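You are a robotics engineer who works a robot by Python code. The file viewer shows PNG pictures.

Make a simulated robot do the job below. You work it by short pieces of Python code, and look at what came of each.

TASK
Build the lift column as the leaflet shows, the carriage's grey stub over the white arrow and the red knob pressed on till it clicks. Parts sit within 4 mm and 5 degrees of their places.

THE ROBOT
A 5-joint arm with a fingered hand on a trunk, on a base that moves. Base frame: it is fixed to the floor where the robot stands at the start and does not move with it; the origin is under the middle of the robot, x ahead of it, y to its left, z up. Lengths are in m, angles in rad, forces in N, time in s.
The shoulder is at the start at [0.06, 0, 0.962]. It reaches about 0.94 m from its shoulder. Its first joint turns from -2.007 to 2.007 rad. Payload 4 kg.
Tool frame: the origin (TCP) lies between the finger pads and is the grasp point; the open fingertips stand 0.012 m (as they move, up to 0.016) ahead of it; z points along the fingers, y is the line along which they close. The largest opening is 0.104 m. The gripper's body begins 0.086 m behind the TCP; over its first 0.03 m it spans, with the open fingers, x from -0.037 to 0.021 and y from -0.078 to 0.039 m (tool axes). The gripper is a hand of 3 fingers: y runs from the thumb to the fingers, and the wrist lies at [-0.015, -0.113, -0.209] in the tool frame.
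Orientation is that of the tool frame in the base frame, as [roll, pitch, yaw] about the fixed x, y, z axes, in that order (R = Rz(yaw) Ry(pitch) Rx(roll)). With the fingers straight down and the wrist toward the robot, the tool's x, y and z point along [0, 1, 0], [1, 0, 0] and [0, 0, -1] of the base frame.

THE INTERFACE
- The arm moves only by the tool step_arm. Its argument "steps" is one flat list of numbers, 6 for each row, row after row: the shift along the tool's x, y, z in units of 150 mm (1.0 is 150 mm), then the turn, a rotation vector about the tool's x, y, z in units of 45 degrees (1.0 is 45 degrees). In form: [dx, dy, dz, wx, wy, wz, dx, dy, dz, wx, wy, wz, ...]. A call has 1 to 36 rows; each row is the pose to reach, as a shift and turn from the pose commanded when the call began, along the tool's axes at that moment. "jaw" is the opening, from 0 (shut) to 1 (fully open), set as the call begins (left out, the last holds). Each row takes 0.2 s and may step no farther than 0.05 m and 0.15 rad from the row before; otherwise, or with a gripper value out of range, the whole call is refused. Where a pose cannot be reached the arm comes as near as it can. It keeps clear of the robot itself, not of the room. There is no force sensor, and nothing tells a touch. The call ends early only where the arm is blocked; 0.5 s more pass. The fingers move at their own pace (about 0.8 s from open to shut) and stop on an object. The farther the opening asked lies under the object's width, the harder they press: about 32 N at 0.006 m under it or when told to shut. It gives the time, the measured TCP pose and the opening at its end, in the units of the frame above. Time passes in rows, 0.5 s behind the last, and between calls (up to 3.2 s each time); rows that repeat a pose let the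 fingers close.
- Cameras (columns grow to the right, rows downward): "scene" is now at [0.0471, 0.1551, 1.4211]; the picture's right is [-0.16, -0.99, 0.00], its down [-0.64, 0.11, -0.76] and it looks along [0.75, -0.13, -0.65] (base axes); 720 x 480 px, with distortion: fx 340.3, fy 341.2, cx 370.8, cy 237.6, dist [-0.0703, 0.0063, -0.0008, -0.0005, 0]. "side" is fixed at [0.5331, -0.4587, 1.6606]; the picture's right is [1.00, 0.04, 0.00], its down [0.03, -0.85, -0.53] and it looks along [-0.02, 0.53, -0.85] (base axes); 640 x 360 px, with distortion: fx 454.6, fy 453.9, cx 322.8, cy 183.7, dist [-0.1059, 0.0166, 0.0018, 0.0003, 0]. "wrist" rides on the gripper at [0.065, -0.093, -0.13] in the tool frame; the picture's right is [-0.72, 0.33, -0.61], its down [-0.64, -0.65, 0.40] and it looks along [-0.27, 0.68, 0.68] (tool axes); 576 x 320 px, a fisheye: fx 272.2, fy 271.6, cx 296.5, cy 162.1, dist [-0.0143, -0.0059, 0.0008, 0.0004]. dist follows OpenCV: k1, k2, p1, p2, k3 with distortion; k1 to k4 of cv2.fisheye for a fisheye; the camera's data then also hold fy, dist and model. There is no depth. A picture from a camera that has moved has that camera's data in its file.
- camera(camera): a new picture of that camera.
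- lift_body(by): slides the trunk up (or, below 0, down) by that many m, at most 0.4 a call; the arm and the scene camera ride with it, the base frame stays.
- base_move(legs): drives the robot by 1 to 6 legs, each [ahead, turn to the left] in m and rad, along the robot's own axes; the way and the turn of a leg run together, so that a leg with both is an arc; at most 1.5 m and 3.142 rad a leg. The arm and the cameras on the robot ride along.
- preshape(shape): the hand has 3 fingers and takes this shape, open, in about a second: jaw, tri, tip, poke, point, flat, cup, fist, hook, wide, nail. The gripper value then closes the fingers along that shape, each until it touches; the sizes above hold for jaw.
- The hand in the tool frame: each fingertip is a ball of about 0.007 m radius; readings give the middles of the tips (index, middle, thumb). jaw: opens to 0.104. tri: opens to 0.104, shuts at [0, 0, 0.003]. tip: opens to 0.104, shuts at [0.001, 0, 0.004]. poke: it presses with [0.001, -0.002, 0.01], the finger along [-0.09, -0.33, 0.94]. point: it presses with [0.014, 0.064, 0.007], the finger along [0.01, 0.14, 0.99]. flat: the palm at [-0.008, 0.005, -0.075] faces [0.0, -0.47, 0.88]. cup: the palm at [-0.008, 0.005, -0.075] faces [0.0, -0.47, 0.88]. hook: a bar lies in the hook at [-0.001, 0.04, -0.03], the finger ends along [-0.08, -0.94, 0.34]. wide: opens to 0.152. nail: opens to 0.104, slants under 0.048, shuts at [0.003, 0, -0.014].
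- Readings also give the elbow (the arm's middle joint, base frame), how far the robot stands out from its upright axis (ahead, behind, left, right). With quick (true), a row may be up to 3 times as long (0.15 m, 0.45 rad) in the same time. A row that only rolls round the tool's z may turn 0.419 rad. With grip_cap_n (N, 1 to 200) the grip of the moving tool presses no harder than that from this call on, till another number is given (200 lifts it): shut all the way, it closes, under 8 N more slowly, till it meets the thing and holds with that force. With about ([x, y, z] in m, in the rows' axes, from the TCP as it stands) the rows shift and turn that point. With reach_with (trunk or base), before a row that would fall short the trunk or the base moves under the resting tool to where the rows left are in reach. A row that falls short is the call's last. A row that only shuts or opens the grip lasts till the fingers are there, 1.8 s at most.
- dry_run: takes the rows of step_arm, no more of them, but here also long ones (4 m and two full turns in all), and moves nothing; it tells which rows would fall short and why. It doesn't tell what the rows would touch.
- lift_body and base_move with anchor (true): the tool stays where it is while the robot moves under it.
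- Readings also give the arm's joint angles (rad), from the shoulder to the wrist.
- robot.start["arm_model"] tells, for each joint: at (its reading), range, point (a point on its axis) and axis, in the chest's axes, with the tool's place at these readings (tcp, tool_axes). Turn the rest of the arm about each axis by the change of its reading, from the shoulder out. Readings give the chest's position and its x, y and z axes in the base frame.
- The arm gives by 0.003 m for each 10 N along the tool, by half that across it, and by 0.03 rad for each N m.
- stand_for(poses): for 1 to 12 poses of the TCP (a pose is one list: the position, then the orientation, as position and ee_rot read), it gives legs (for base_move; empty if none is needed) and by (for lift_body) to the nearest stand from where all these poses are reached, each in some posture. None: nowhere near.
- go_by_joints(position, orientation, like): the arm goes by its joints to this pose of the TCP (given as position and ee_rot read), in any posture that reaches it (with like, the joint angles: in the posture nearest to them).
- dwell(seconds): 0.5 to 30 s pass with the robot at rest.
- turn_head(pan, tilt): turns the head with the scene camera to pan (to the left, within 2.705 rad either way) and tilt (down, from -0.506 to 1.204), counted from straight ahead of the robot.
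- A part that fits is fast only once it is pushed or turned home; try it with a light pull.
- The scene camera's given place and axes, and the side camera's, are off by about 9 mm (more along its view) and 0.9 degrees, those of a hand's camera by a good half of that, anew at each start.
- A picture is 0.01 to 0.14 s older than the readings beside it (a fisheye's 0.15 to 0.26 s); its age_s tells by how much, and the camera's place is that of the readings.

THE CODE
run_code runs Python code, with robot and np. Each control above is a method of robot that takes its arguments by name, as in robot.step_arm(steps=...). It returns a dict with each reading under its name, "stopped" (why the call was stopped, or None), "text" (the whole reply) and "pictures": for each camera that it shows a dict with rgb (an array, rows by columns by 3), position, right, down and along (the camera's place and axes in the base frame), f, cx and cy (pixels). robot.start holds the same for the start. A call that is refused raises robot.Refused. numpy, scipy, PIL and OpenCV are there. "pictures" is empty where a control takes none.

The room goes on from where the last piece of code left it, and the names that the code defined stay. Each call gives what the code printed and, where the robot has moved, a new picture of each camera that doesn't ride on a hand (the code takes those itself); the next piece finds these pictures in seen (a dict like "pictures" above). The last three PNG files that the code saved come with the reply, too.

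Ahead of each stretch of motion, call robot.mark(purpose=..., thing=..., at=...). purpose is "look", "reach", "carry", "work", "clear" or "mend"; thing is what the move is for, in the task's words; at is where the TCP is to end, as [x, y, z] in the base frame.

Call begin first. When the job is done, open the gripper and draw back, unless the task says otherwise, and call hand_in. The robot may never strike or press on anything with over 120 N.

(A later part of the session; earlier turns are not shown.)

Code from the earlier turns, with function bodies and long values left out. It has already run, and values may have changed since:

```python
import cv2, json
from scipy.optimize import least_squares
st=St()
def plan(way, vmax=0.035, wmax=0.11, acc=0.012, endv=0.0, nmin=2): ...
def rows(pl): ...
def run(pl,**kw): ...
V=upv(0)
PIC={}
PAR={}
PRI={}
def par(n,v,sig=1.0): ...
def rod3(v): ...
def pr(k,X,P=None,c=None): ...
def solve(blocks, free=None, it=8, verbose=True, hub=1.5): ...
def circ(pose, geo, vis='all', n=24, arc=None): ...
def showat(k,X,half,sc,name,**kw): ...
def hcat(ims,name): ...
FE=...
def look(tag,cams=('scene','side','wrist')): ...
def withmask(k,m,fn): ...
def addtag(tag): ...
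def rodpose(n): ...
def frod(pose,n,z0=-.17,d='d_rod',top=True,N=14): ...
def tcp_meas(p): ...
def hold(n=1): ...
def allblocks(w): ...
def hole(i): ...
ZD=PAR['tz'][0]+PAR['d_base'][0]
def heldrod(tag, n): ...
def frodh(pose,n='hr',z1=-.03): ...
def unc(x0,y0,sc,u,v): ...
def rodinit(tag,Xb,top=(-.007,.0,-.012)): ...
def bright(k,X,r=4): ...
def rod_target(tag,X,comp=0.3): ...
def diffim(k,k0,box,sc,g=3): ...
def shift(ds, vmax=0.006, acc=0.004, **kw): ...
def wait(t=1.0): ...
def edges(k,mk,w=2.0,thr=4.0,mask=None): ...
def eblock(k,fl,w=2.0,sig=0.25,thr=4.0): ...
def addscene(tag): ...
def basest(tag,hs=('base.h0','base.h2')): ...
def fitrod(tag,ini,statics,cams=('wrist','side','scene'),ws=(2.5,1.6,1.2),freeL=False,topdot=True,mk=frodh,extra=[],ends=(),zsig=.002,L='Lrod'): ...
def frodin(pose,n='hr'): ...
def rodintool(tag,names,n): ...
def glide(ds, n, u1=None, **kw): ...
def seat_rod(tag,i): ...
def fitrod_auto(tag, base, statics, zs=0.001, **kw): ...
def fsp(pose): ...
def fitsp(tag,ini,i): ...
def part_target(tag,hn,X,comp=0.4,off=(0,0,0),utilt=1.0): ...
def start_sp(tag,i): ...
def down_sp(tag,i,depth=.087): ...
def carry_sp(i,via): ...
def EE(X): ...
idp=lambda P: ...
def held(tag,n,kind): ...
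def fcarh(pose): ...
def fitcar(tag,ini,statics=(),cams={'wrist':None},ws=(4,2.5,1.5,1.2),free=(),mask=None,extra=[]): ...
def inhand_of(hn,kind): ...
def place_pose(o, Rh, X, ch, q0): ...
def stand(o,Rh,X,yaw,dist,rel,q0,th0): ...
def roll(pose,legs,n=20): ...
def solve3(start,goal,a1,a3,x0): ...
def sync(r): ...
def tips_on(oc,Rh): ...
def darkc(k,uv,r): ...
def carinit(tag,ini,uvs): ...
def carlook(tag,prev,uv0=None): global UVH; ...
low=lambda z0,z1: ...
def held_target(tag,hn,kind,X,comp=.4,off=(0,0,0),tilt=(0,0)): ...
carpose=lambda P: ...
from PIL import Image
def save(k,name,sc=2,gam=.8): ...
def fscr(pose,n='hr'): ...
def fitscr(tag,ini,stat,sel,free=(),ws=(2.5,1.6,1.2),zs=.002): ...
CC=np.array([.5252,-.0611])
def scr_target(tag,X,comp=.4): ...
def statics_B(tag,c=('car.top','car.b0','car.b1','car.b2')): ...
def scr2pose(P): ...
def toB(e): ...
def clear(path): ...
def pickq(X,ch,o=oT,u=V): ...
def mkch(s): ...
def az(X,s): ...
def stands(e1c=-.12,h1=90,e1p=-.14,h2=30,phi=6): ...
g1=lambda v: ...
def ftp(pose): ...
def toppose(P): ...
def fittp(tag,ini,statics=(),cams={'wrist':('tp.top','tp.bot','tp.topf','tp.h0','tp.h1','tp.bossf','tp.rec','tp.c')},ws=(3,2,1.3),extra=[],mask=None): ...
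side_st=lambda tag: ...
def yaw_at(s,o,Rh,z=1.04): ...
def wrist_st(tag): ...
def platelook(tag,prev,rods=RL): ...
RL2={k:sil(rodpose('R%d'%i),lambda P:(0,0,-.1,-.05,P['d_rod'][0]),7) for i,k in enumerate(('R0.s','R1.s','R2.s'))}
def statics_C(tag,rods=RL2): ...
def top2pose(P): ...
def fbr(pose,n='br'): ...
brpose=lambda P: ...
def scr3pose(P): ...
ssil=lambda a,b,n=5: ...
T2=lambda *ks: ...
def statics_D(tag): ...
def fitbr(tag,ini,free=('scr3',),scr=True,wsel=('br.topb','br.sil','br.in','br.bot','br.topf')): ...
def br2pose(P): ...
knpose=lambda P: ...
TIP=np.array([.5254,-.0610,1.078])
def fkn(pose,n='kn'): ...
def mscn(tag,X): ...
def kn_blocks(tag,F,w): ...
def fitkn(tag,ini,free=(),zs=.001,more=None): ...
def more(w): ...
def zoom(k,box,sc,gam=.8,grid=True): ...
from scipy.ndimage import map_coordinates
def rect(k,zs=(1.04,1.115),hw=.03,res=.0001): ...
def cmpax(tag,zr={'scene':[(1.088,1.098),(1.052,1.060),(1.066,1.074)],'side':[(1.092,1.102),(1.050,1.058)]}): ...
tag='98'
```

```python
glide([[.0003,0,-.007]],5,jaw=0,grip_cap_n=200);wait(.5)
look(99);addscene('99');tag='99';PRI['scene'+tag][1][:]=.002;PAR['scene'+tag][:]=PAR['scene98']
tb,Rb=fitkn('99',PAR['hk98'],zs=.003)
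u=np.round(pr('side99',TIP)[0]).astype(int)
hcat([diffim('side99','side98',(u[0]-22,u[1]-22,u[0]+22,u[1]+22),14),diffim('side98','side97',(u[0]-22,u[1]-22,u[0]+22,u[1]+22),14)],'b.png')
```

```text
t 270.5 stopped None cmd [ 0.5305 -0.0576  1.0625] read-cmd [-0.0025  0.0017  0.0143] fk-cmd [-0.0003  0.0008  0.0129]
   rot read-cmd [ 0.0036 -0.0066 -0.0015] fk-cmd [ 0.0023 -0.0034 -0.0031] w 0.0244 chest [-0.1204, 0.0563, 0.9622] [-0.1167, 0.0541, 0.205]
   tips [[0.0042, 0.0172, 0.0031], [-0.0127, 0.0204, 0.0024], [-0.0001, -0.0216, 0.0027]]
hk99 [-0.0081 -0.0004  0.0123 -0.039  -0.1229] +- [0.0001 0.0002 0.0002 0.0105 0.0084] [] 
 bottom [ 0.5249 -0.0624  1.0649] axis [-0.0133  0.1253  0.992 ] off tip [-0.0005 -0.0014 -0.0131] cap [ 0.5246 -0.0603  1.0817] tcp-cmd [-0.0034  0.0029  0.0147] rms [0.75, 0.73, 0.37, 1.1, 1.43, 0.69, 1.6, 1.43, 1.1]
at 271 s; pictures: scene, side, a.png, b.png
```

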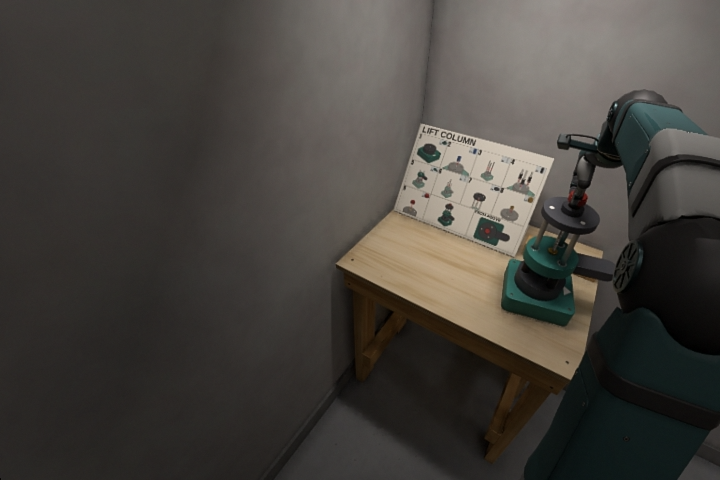

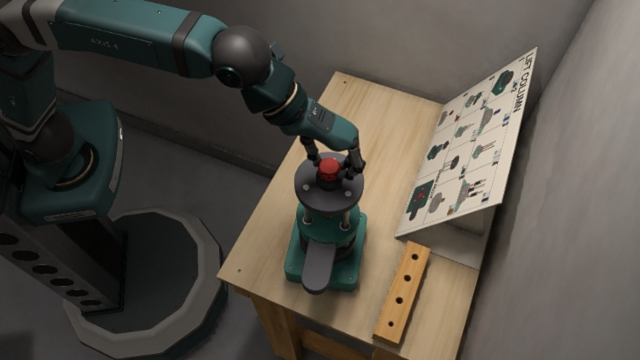

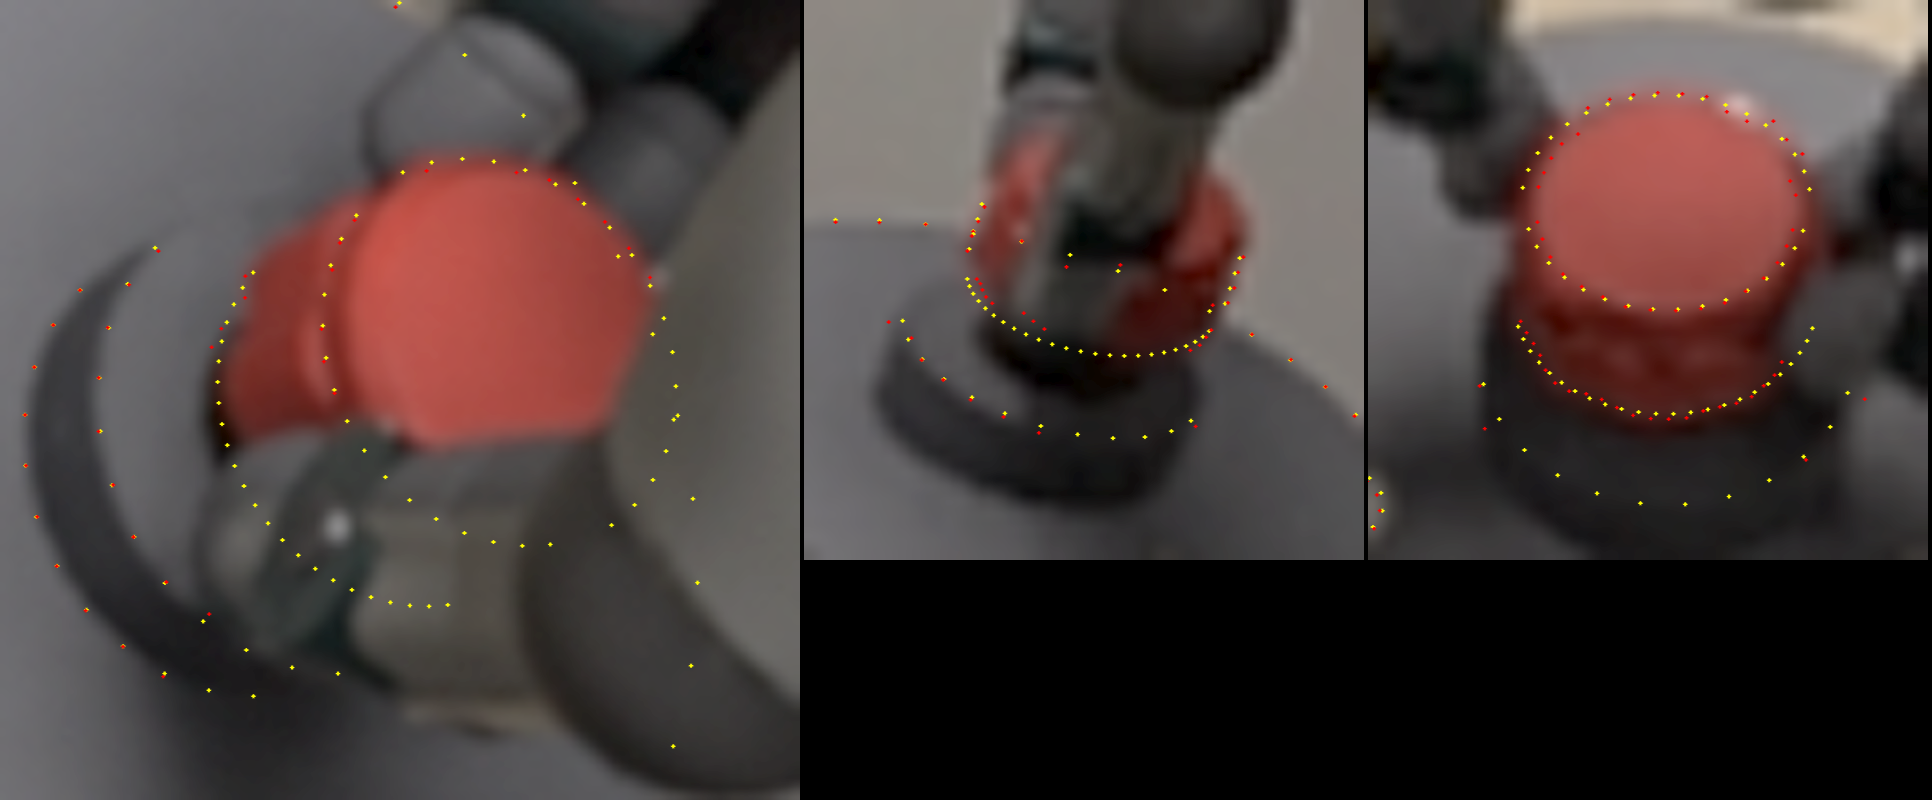

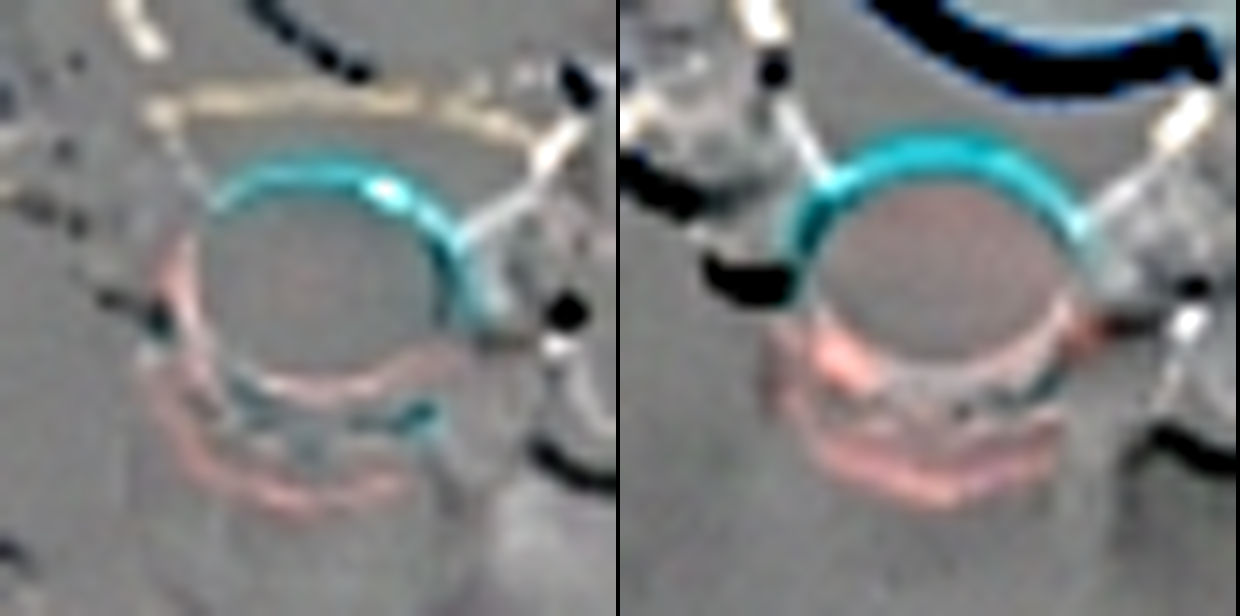

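```python
robot.mark(purpose='work',thing='red knob',at=[float(x) for x in st.p+[-.0008,0,.0175]])
glide([[-.0008,0,.0175]],6);wait(.5)
look(100);addscene('100');tag='100';PRI['scene'+tag][1][:]=.002;PAR['scene'+tag][:]=PAR['scene97']
tb,Rb=fitkn('100',PAR['hk97'],zs=.003)
FLG=np.r_[CC,.928];u=np.round(pr('scene100',FLG)[0]).astype(int);bx=(u[0]-14,u[1]-14,u[0]+14,u[1]+14)
hcat([zoom(k,bx,14,grid=True) for k in('scene97','scene99','scene100')]+[diffim('scene100','scene97',bx,14,4)],'b.png')
```

```text
t 272.6 stopped None cmd [ 0.5297 -0.0576  1.08  ] read-cmd [-0.0003  0.0005  0.0016] fk-cmd [-0.0006  0.0005  0.002 ]
   rot read-cmd [ 0.0047  0.0067 -0.0031] fk-cmd [ 0.0041  0.0044 -0.0038] w 0.0233 chest [-0.117, 0.0559, 0.9616] [-0.1167, 0.0541, 0.205]
   tips [[0.0058, 0.0176, 0.0038], [-0.011, 0.021, 0.0041], [-0.0001, -0.0216, 0.0027]]
hk100 [-0.0073 -0.0015  0.0127  0.0323 -0.0706] +- [0.0001 0.0002 0.0002 0.0082 0.0074] [] 
 bottom [ 0.5244 -0.0621  1.0696] axis [0.0541 0.0578 0.9969] off tip [-0.001  -0.0011 -0.0084] cap [ 0.5253 -0.0611  1.0865] tcp-cmd [-0.002   0.0022  0.0023] rms [0.66, 0.85, 0.32, 0.85, 1.37, 0.79, 1.52, 1.48, 0.79]
at 273 s; pictures: scene, side, a.png, b.png
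```

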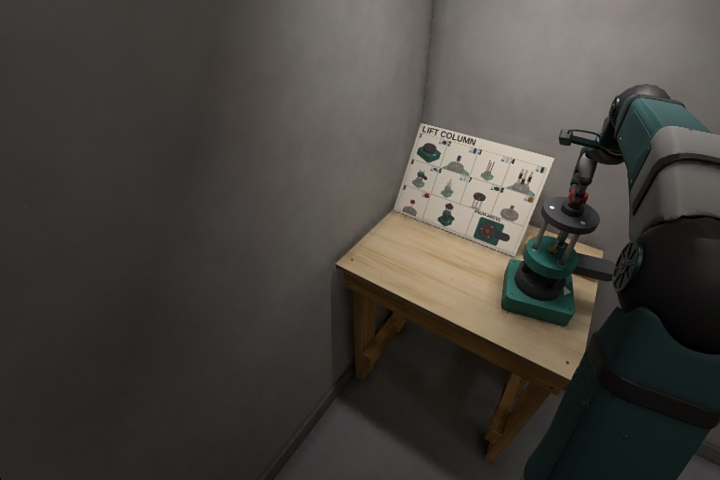

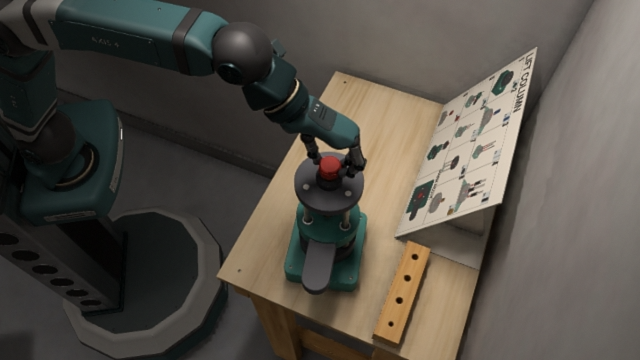

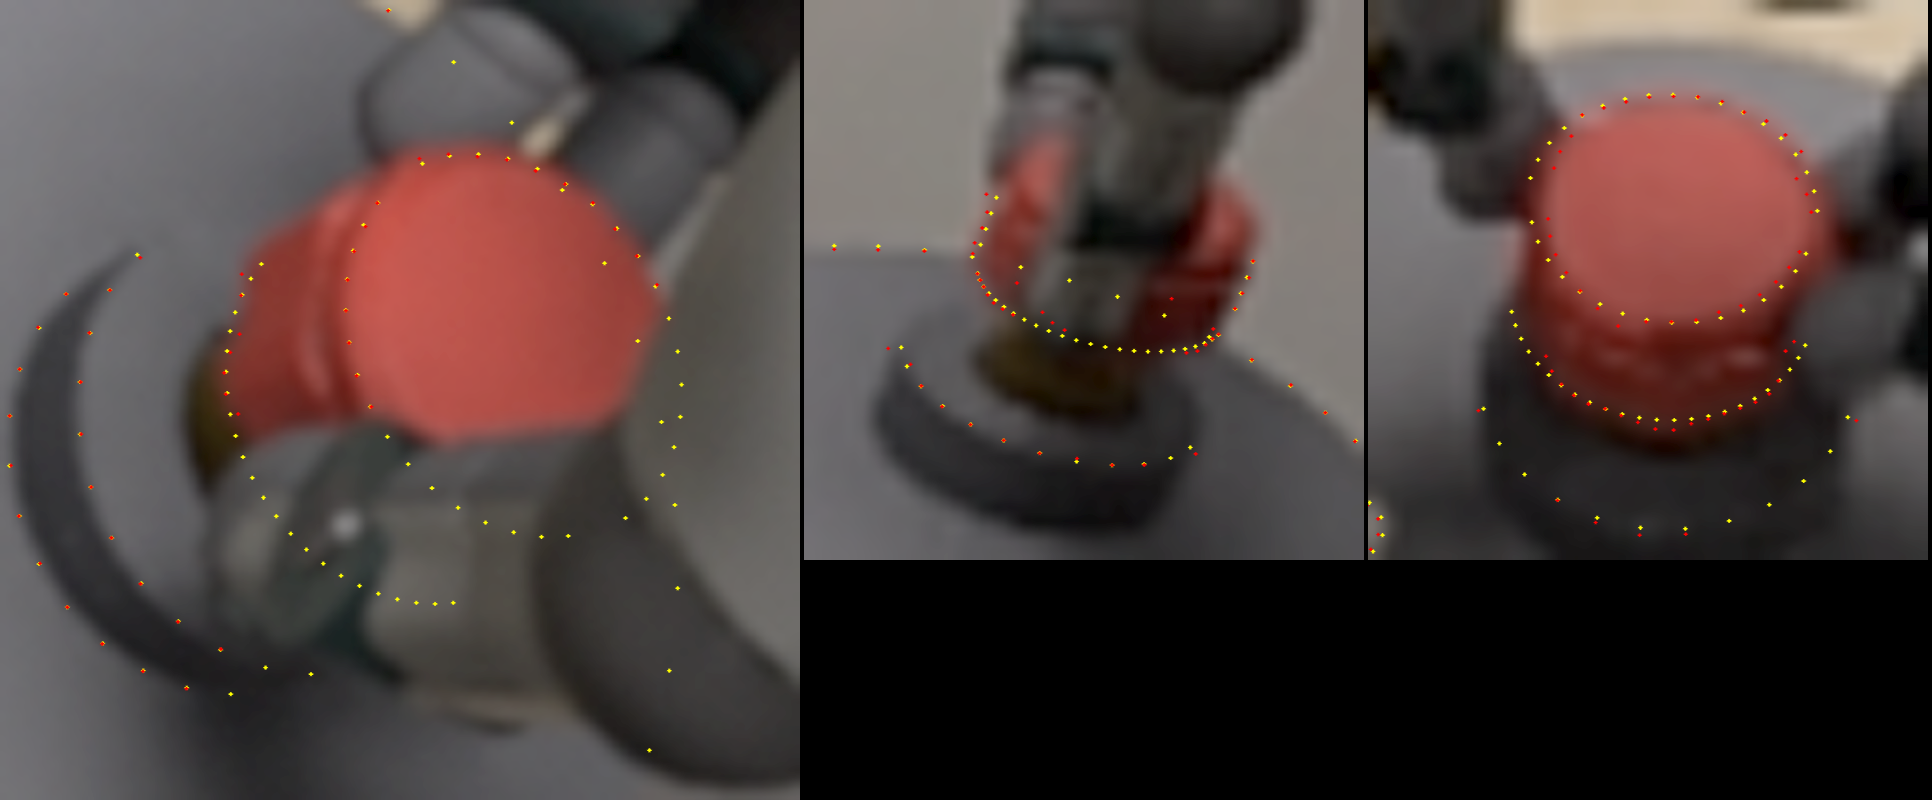

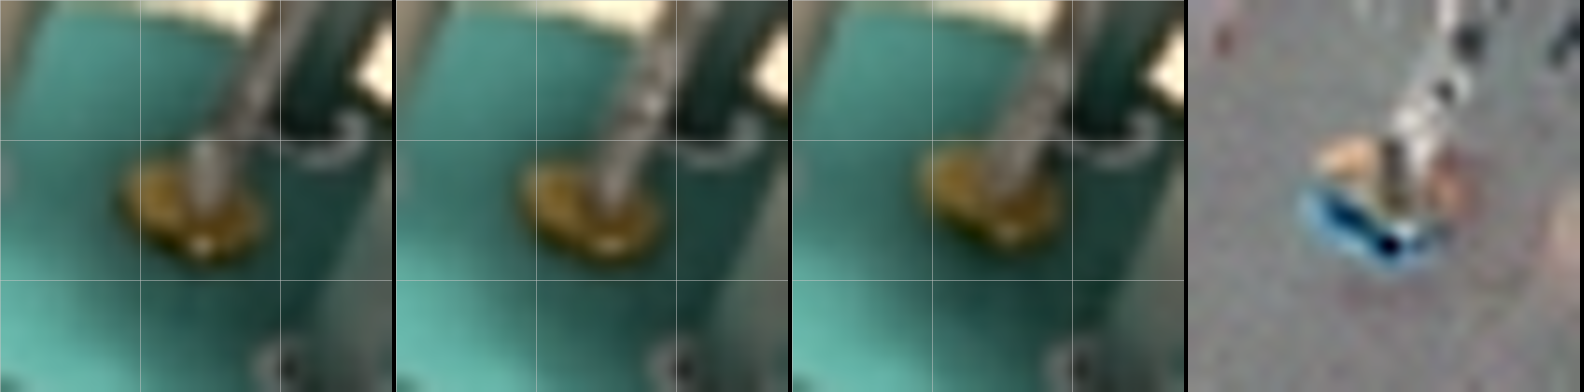

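```python
def shiftfit(k,k0,cen,h,feat):
    A=feat(PIC[k]['avg']);B=feat(PIC[k0]['avg']);yy,xx=np.mgrid[-h[1]:h[1]+1,-h[0]:h[0]+1].astype(float)
    def f(v):
        a=map_coordinates(A,[cen[1]+yy+v[1]/2,cen[0]+xx+v[0]/2],order=3);b=map_coordinates(B,[cen[1]+yy-v[1]/2,cen[0]+xx-v[0]/2],order=3);return (a*v[2]+v[3]-b).ravel()
    return least_squares(f,[0,0,1,0],diff_step=None,x_scale=[1,1,.1,.1]).x[:2]
yel=lambda a:cv2.GaussianBlur(((a[:,:,0]-a[:,:,2])/(a.sum(2)+10)).astype(np.float32),(0,0),.5).astype(float)
lum=lambda a:cv2.GaussianBlur((a.mean(2)/100).astype(np.float32),(0,0),.5).astype(float)
red=lambda a:cv2.GaussianBlur(((a[:,:,0]-a[:,:,1])/(a.sum(2)+10)).astype(np.float32),(0,0),.5).astype(float)
def rises(tags,ref='97'):
    c=pr('scene'+ref,FLG)[0];J=(pr('scene'+ref,FLG+[0,0,.001])[0]-c)
    cb=pr('scene'+ref,np.r_[CC,.915])[0]
    KP=np.r_[CC,1.08];ck=pr('side'+ref,KP)[0];Jk=pr('side'+ref,KP+[0,0,.001])[0]-ck
    for t in tags:
        d=shiftfit('scene'+t,'scene'+ref,c,(8,6),yel);d0=shiftfit('scene'+t,'scene'+ref,cb+[0,2],(30,20),red)*0+shiftfit('scene'+t,'scene'+ref,cb+[-18,6],(12,14),lum)
        dk=shiftfit('side'+t,'side'+ref,ck,(15,17),red)
        print(t,'flange',np.round(d-d0,2),'->',round(float((d-d0)@J/(J@J)),2),'mm;  knob',np.round(dk,2),'->',round(float(dk@Jk/(Jk@Jk)),2),'mm; scene drift',np.round(d0,2))
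rises(['95','96','98','99','100'])
```

```text
95 flange [0.11 0.09] -> -0.09 mm;  knob [-0.05 -5.46] -> 15.32 mm; scene drift [-0.01 -0.06]
96 flange [0.06 0.06] -> -0.07 mm;  knob [-0.06 -3.81] -> 10.68 mm; scene drift [ 0.   -0.06]
98 flange [-0.03  0.09] -> -0.28 mm;  knob [0.01 1.52] -> -4.27 mm; scene drift [-0.05 -0.01]
99 flange [0.24 0.13] -> -0.04 mm;  knob [-0.51  2.18] -> -6.15 mm; scene drift [-0.01 -0.02]
100 flange [ 0.65 -0.96] -> 3.28 mm;  knob [0.1  0.61] -> -1.71 mm; scene drift [ 0.   -0.01]
at 273 s; pictures: none, as the robot has not moved
```

```python
robot.mark(purpose='work',thing='red knob',at=[float(x) for x in st.p+[0,-.0002,-.007]])
glide([[0,-.0002,-.007]],4);wait(.5)
look(101);addscene('101');tag='101';PRI['scene'+tag][1][:]=.002;PAR['scene'+tag][:]=PAR['scene97']
tb,Rb=fitkn('101',PAR['hk100'],zs=.003)
rises(['101'])
```

```text
t 274.4 stopped None cmd [ 0.5297 -0.0578  1.073 ] read-cmd [-0.0024  0.0011  0.0063] fk-cmd [-0.0003  0.0006  0.0054]
   rot read-cmd [ 0.0033  0.0008 -0.0008] fk-cmd [ 0.0032  0.0005 -0.0034] w 0.0255 chest [-0.1174, 0.0561, 0.9617] [-0.1167, 0.0541, 0.205]
   tips [[0.0018, 0.0182, 0.0036], [-0.012, 0.0193, 0.0029], [0.0024, -0.0212, 0.0031]]
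hk101 [-0.0077 -0.0031  0.012   0.021  -0.0709] +- [0.0001 0.0002 0.0002 0.0102 0.0065] [] 
 bottom [ 0.5234 -0.0618  1.066 ] axis [0.0406 0.0614 0.9973] off tip [-0.002  -0.0008 -0.012 ] cap [ 0.5241 -0.0608  1.083 ] tcp-cmd [-0.0013  0.0026  0.0051] rms [0.62, 0.67, 0.34, 1.24, 1.61, 0.67, 1.55, 1.46, 0.85]
101 flange [0.2  0.12] -> -0.06 mm;  knob [-1.51  1.31] -> -3.79 mm; scene drift [ 0.06 -0.  ]
at 275 s; pictures: scene, side, a.png
```

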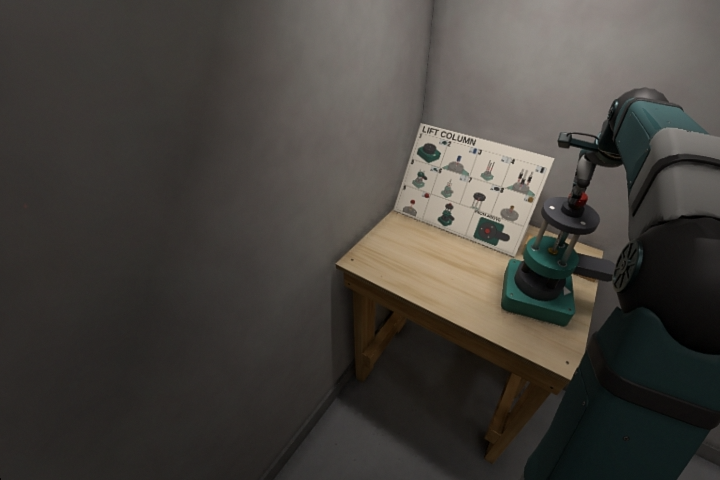

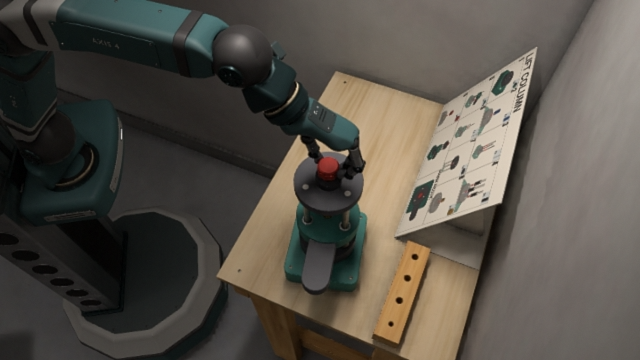

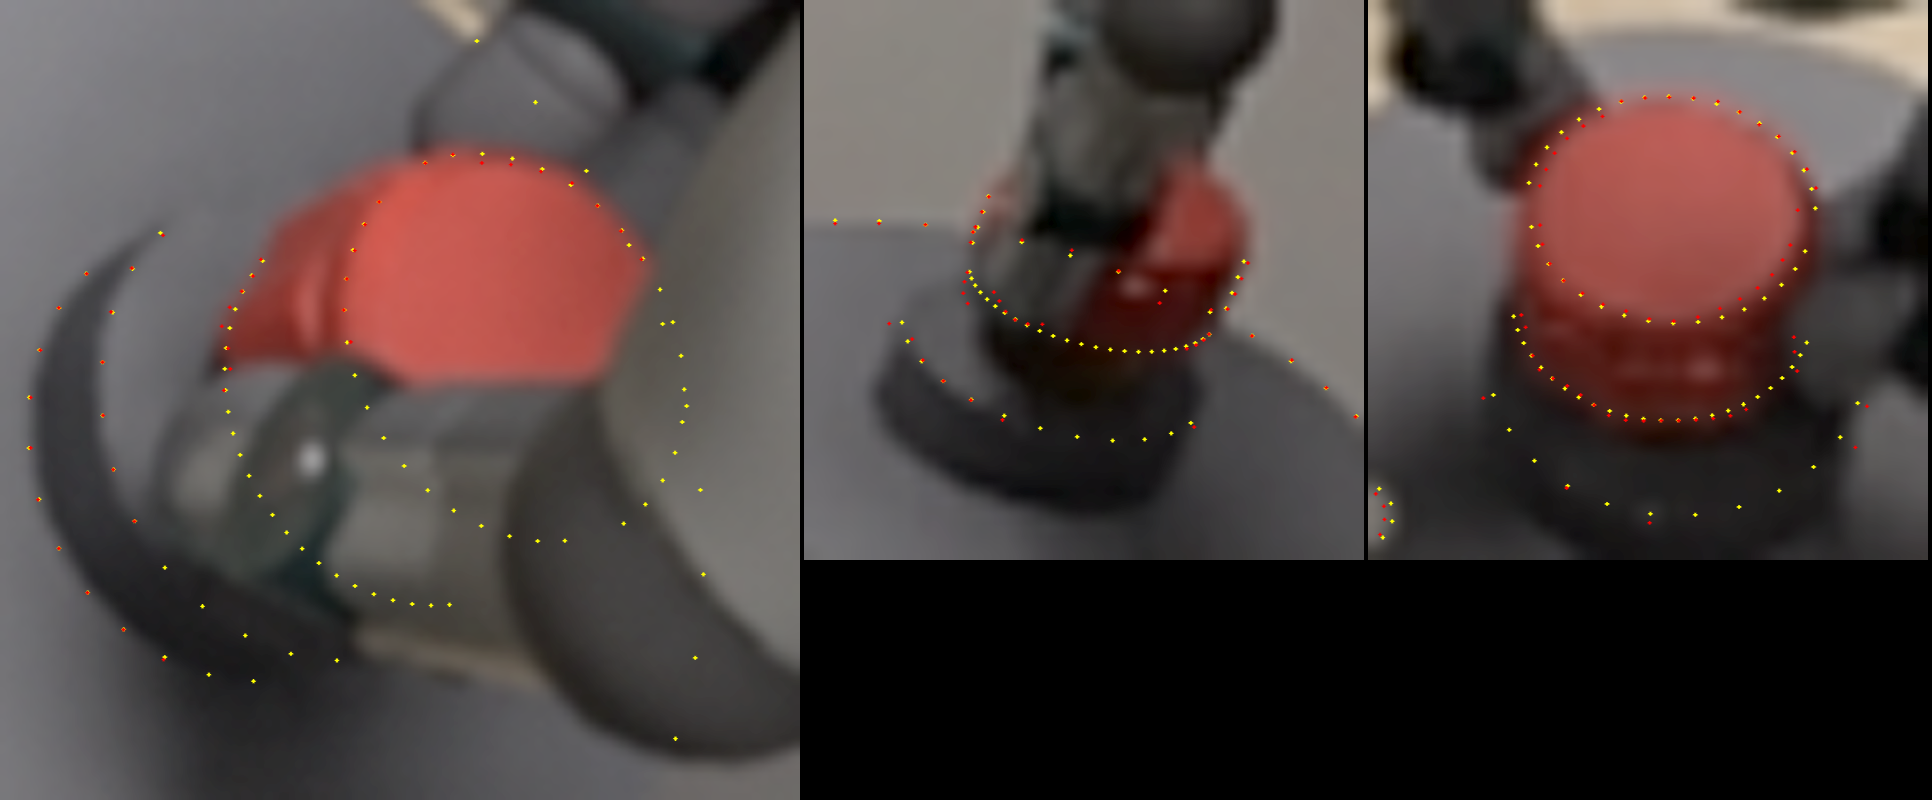

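```python
robot.mark(purpose='clear',thing='red knob',at=[.44,-.03,1.17])
glide([[0,0,.003]],3,jaw=.62)
pl=plan([(st.p+[-.001,0,.04],V),(np.array([.50,-.048,1.155]),V),(np.array([.44,-.02,1.175]),V)],vmax=.025,acc=.007);print(len(pl),pl[-1][0])
print(robot.dry_run(steps=rows(pl))['text'])
run(pl,jaw=.9);wait(1.0)
look(102);addscene('102');tag='102';PRI['scene'+tag][1][:]=.002;PAR['scene'+tag][:]=PAR['scene97']
X=np.r_[CC,.97]
hcat([showat('scene'+tag,X,75,6,None,feats={},gam=.7),showat('side'+tag,X,75,6,None,feats={},gam=.7)],'a.png');save('wrist102','b.png',3,.7)
```

```text
t 276.8 stopped None cmd [ 0.5297 -0.0578  1.076 ] read-cmd [-0.0024  0.001   0.0035] fk-cmd [-0.0009  0.0007  0.0028]
   rot read-cmd [ 0.0059  0.0033 -0.0018] fk-cmd [ 0.0039  0.0034 -0.0034] w 0.0629 chest [-0.1171, 0.056, 0.9616] [-0.1167, 0.0541, 0.205]
   tips [[0.0054, 0.0383, 0.0042], [-0.0106, 0.0389, 0.0047], [0.0003, -0.0399, 0.0032]]
10 [0.4051 0.0245 1.4143 1.057  0.    ]
every row is in reach
fingertips at the last pose, as now bent (base frame): [[0.478, -0.021, 1.173], [0.475, -0.038, 1.173], [0.4, -0.011, 1.175]]
t 279.1 stopped None cmd [ 0.44  -0.02   1.175] read-cmd [-0.0006  0.0011  0.0035] fk-cmd [-0.0003  0.0002  0.0041]
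   rot read-cmd [ 0.0021  0.0002 -0.0022] fk-cmd [ 0.0016 -0.0011 -0.0022] w 0.092 chest [-0.1171, 0.056, 0.9616] [-0.1167, 0.0541, 0.205]
   tips [[0.0063, 0.0544, 0.0042], [-0.0112, 0.0543, 0.0042], [-0.0004, -0.0551, 0.0032]]
at 280 s; pictures: scene, side, a.png, b.png
```

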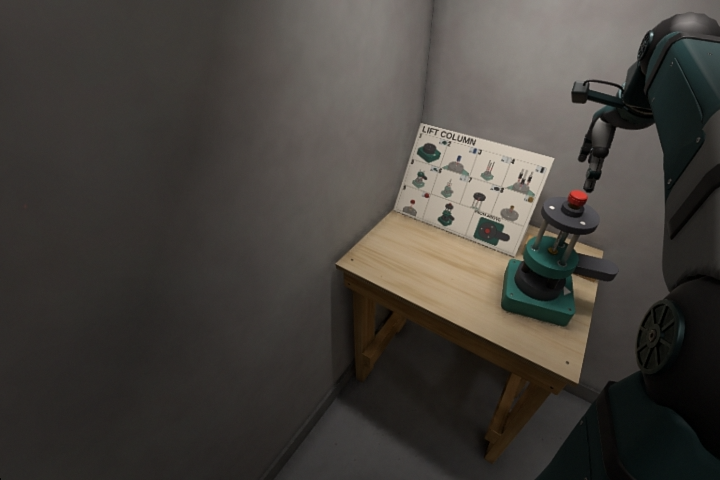

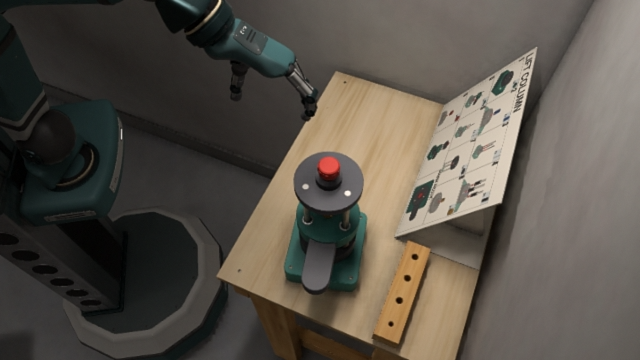

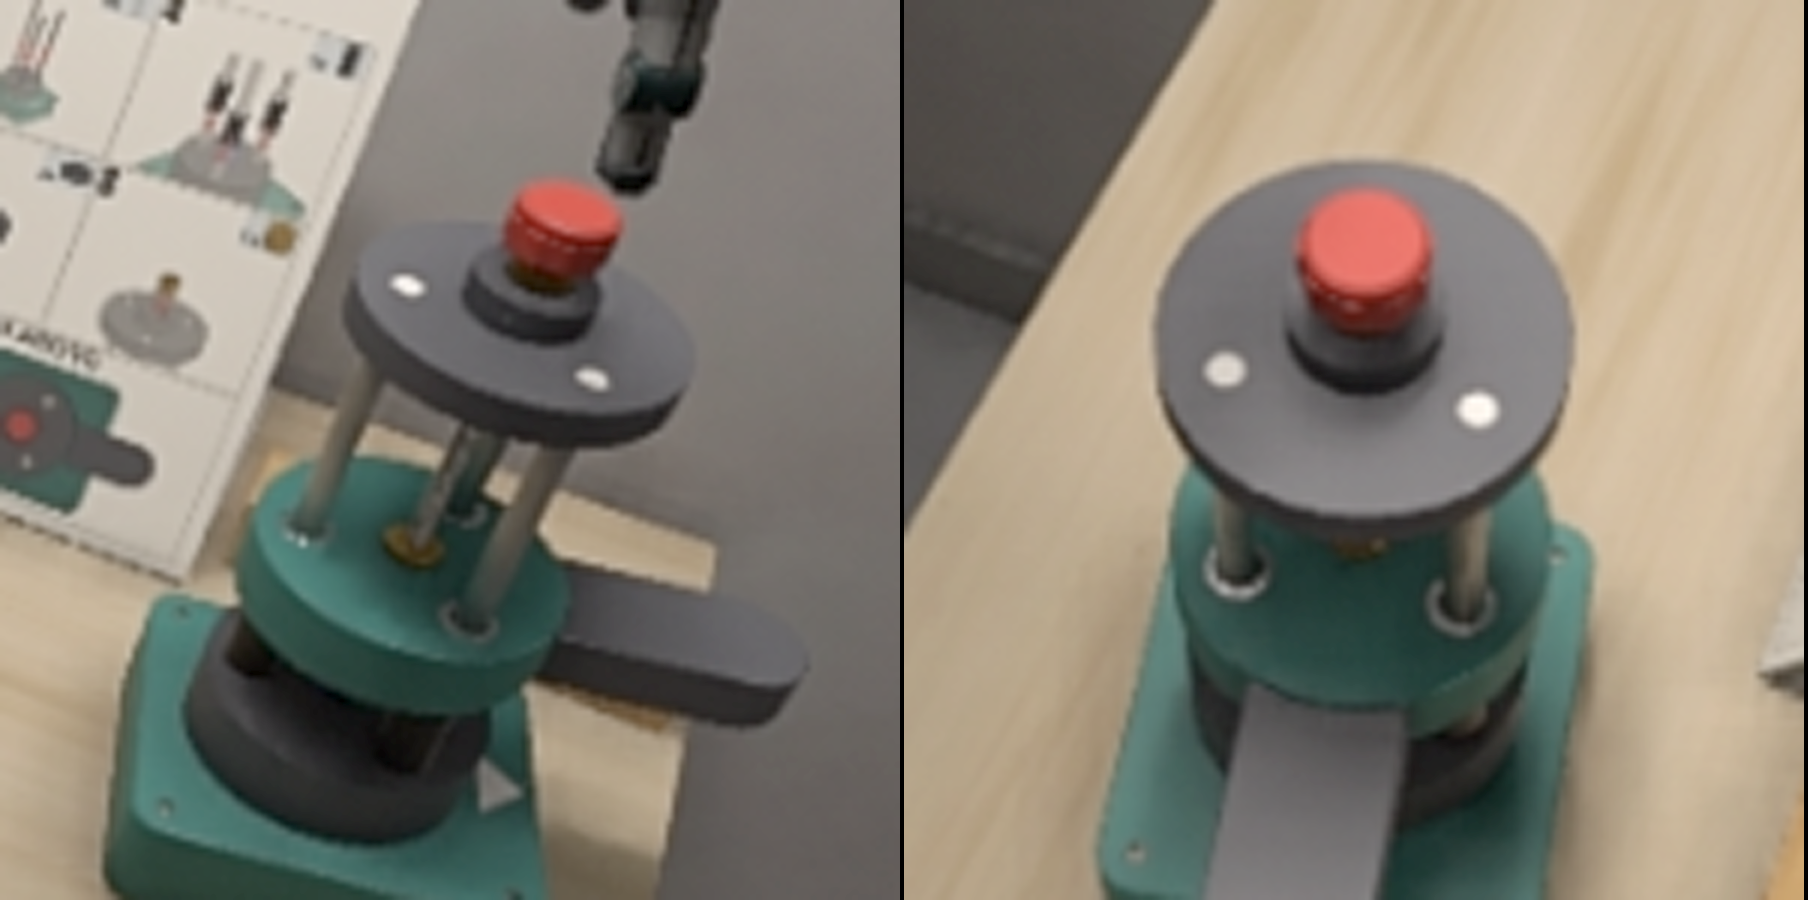

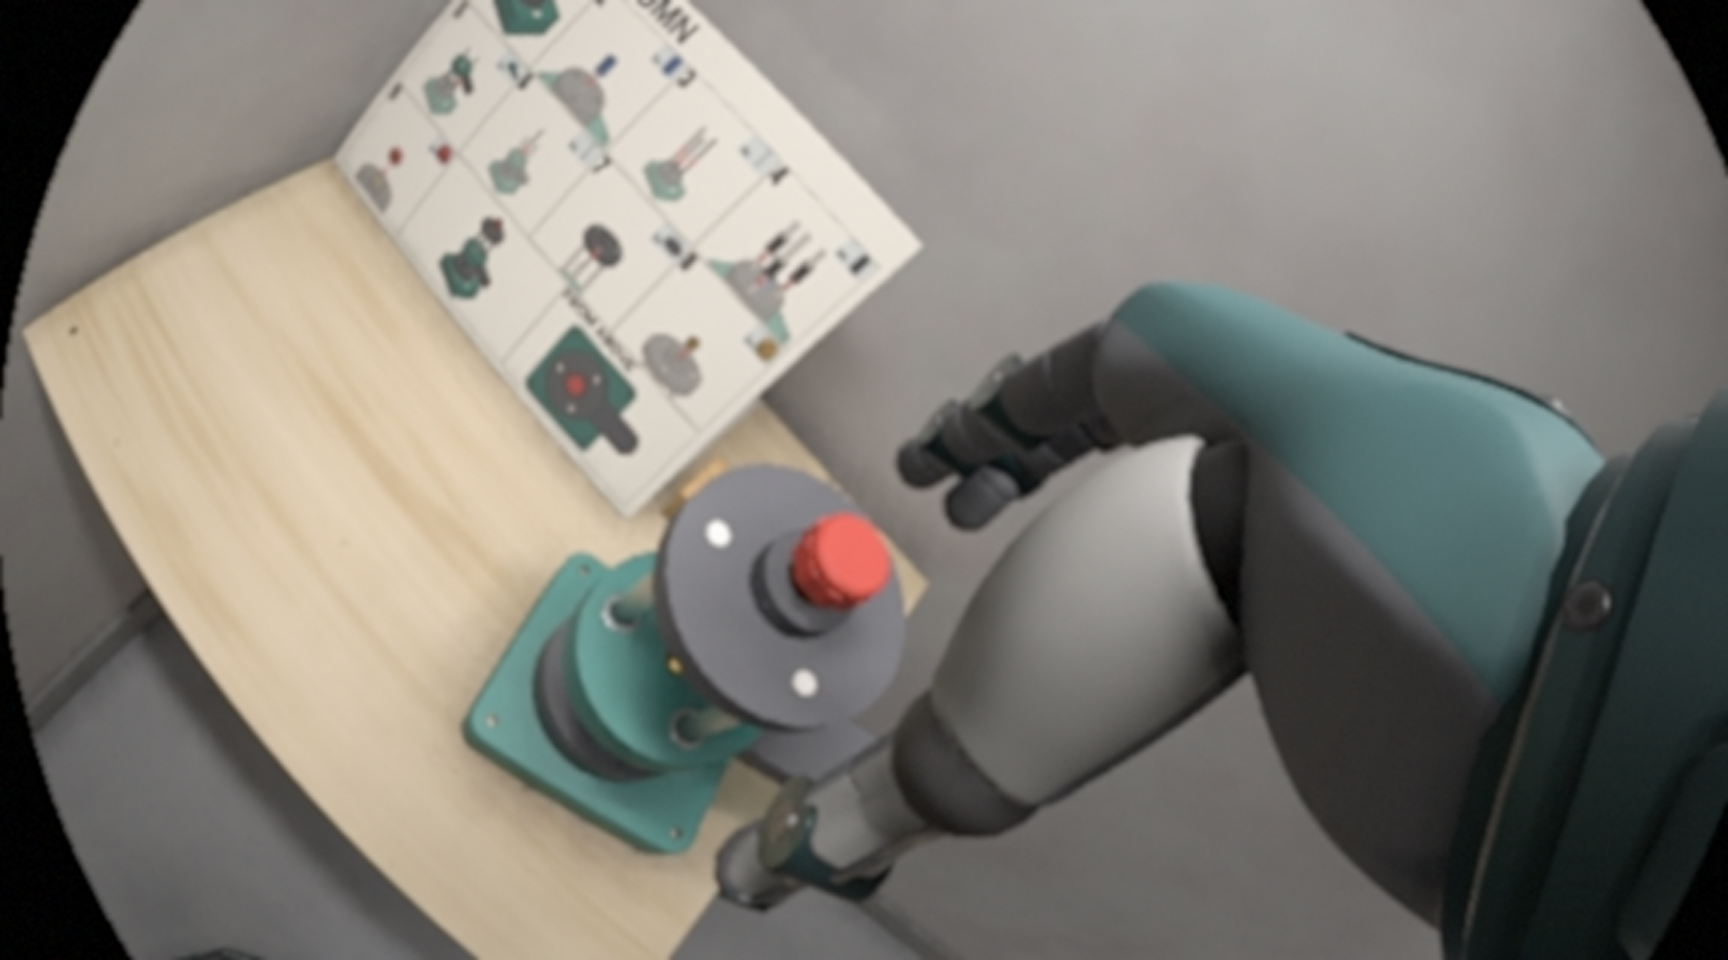

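```python
tag='102'
par('kn2',[.5248,-.061,1.066,0,0],[.003,.003,.003,.05,.05])
def kn2pose(P):
    v=P['kn2'];return v[:3],rod3([v[3],v[4],0])
FK2=fkn(kn2pose);t2old=PAR['top2'].copy();c2old=PAR['car2'].copy()
par('top2',t2old,[.002]*3+[.02]*3);par('car2',c2old,[.002]*3+[.02]*3)
cfront={'a':circ(lambda P:(P['car2'][:3],rod3([P['car2'][3],P['car2'][4],0])),lambda P:(0,0,P['d_car'][1]-.0004,P['d_car'][0]-.0003),'front',20)}
bfront={'b':circ(lambda P:(np.r_[P['base'][:2],ZD],np.eye(3)),lambda P:(0,0,0,P['d_base'][0]),'front',20)} if 'd_base' in PAR else {}
for w in(2.5,1.6,1.2):
    Bq=eblock('scene'+tag,FE['leaf'],w)+eblock('scene'+tag,{'b':FE['base']['base.bot']},w)+eblock('scene'+tag,{k:RL2[k] for k in('R0.s','R2.s')},w)
    for c in('scene','side','wrist'):
        Bq+=eblock(c+tag,T2('tp.top','tp.bot','tp.topf','tp.bossf','tp.h2',*( ('tp.h1',) if c=='side' else ('tp.h0',))),w)+eblock(c+tag,cfront,w)
        Bq+=eblock(c+tag,{k:FK2[k] for k in('kn.topb','kn.bot','kn.sil')},w,thr=3)
    for c in('scene','side'): Bq+=eblock(c+tag,{k:FE['car2'][k] for k in('car.s1','car.s-1','car.end')},w)
    SD=solve(Bq,free=['kn2','top2','car2','tcp'+tag,'scene'+tag,'side'+tag],it=4,verbose=False)
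print('base',PAR['base'],np.degrees(PAR['base'][2]))
print('carriage',PAR['car2'],'yaw',np.degrees(PAR['car2'][5]),'was',c2old)
print('plate',PAR['top2'],'yaw',np.degrees(PAR['top2'][5]),'was',t2old)
print('knob',PAR['kn2'],SD['kn2'])
rises(['102'])
X=np.r_[CC,1.06];hcat([showat(c+tag,X,h,s,None,gam=.7) for c,h,s in(('wrist',45,7),('scene',35,9),('side',40,8))],'a.png')
print([k for k in PIC if k.startswith('side')][:3])
k0=[k for k in PIC if k.startswith('side')][0]
Image.fromarray(cv2.resize(np.clip(128+2*(PIC['side102']['avg']*PIC[k0]['avg'][:,450:].mean()/PIC['side102']['avg'][:,450:].mean()-PIC[k0]['avg']),0,255).astype(np.uint8),None,fx=2,fy=2)).save('b.png')
```

```text
base [ 0.5251 -0.0613 -1.7131] -98.15436674265382
carriage [ 0.5252 -0.0607  0.8927  0.0071 -0.0046 -1.7048] yaw -97.67943890179644 was [ 0.5253 -0.061   0.8937 -0.0048  0.0026 -1.7149]
plate [ 0.5249 -0.0614  1.022   0.0009  0.0018 -1.7106] yaw -98.00757945186633 was [ 0.5251 -0.0612  1.0228 -0.0032 -0.0006 -1.7123]
knob [ 0.5245 -0.0614  1.0647  0.0392  0.0627] [0.0003 0.0002 0.0003 0.0171 0.0137]
102 flange [ 0.21 -0.01] -> 0.28 mm;  knob [-0.51  1.  ] -> -2.84 mm; scene drift [-0.03  0.01]
['side0', 'side1', 'side2']
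at 280 s; pictures: a.png, b.png
```

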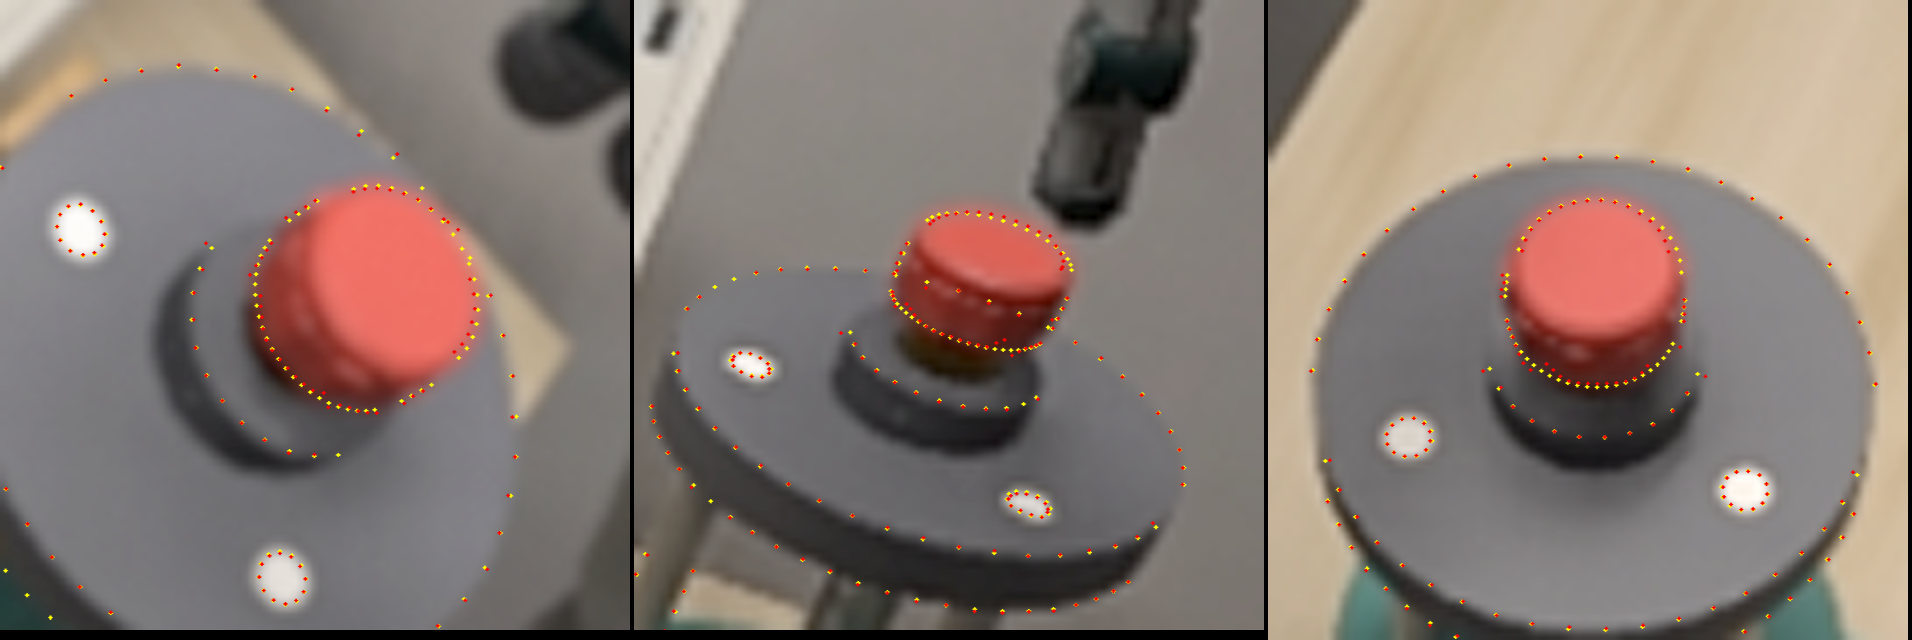

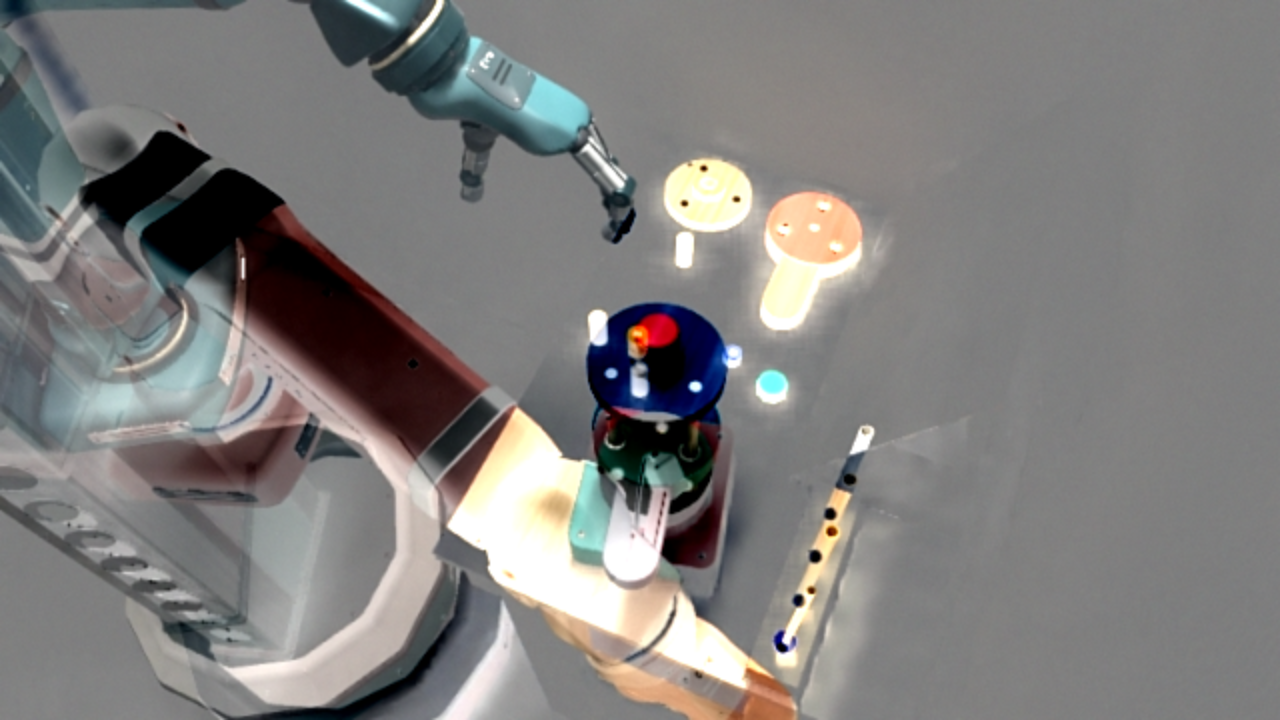

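```python
cmpax('102',{'scene':[(1.066,1.078),(1.052,1.058)],'side':[(1.068,1.080)]})
par('kt',[.5247,-.0612,1.0835,0,0,.0145],[.003,.003,.003,.2,.2,.003])
kp=lambda P:(P['kt'][:3],rod3([P['kt'][3],P['kt'][4],0]))
Ft={'f':circ(kp,lambda P:(0,0,0,P['kt'][5]),'front',16)};Fb={'b':circ(kp,lambda P:(0,0,-.001,P['kt'][5]+.001),'back',16)}
for w in(2,1.5,1.2):
    Bq=[b for c in('scene','side','wrist') for b in eblock(c+'102',{**Ft,**Fb},w,thr=3)]
    SD=solve(Bq,free=['kt'],it=4,verbose=False)
print(PAR['kt'],SD['kt'],'tilt deg',np.degrees(np.hypot(*PAR['kt'][3:5])))
X=np.r_[CC,1.078];hcat([showat(c+'102',X,h,s,None,gam=.7,feats={**Ft,**Fb}) for c,h,s in(('wrist',24,13),('scene',16,20),('side',18,17))],'a.png')
```

```text
scene knob centre 0.0007 half 0.0171 along [-0.4078 -0.9131]
scene collar centre 0.0008 half 0.012 along [-0.4078 -0.9131]
side knob centre -0.00075 half 0.01765 along [0.9999 0.0147]
[ 0.5248 -0.0613  1.0813 -0.0244 -0.0605  0.0152] [0.0001 0.0001 0.0001 0.0085 0.0097 0.0001] tilt deg 3.736779275875474
at 280 s; pictures: b.png, a.png
```

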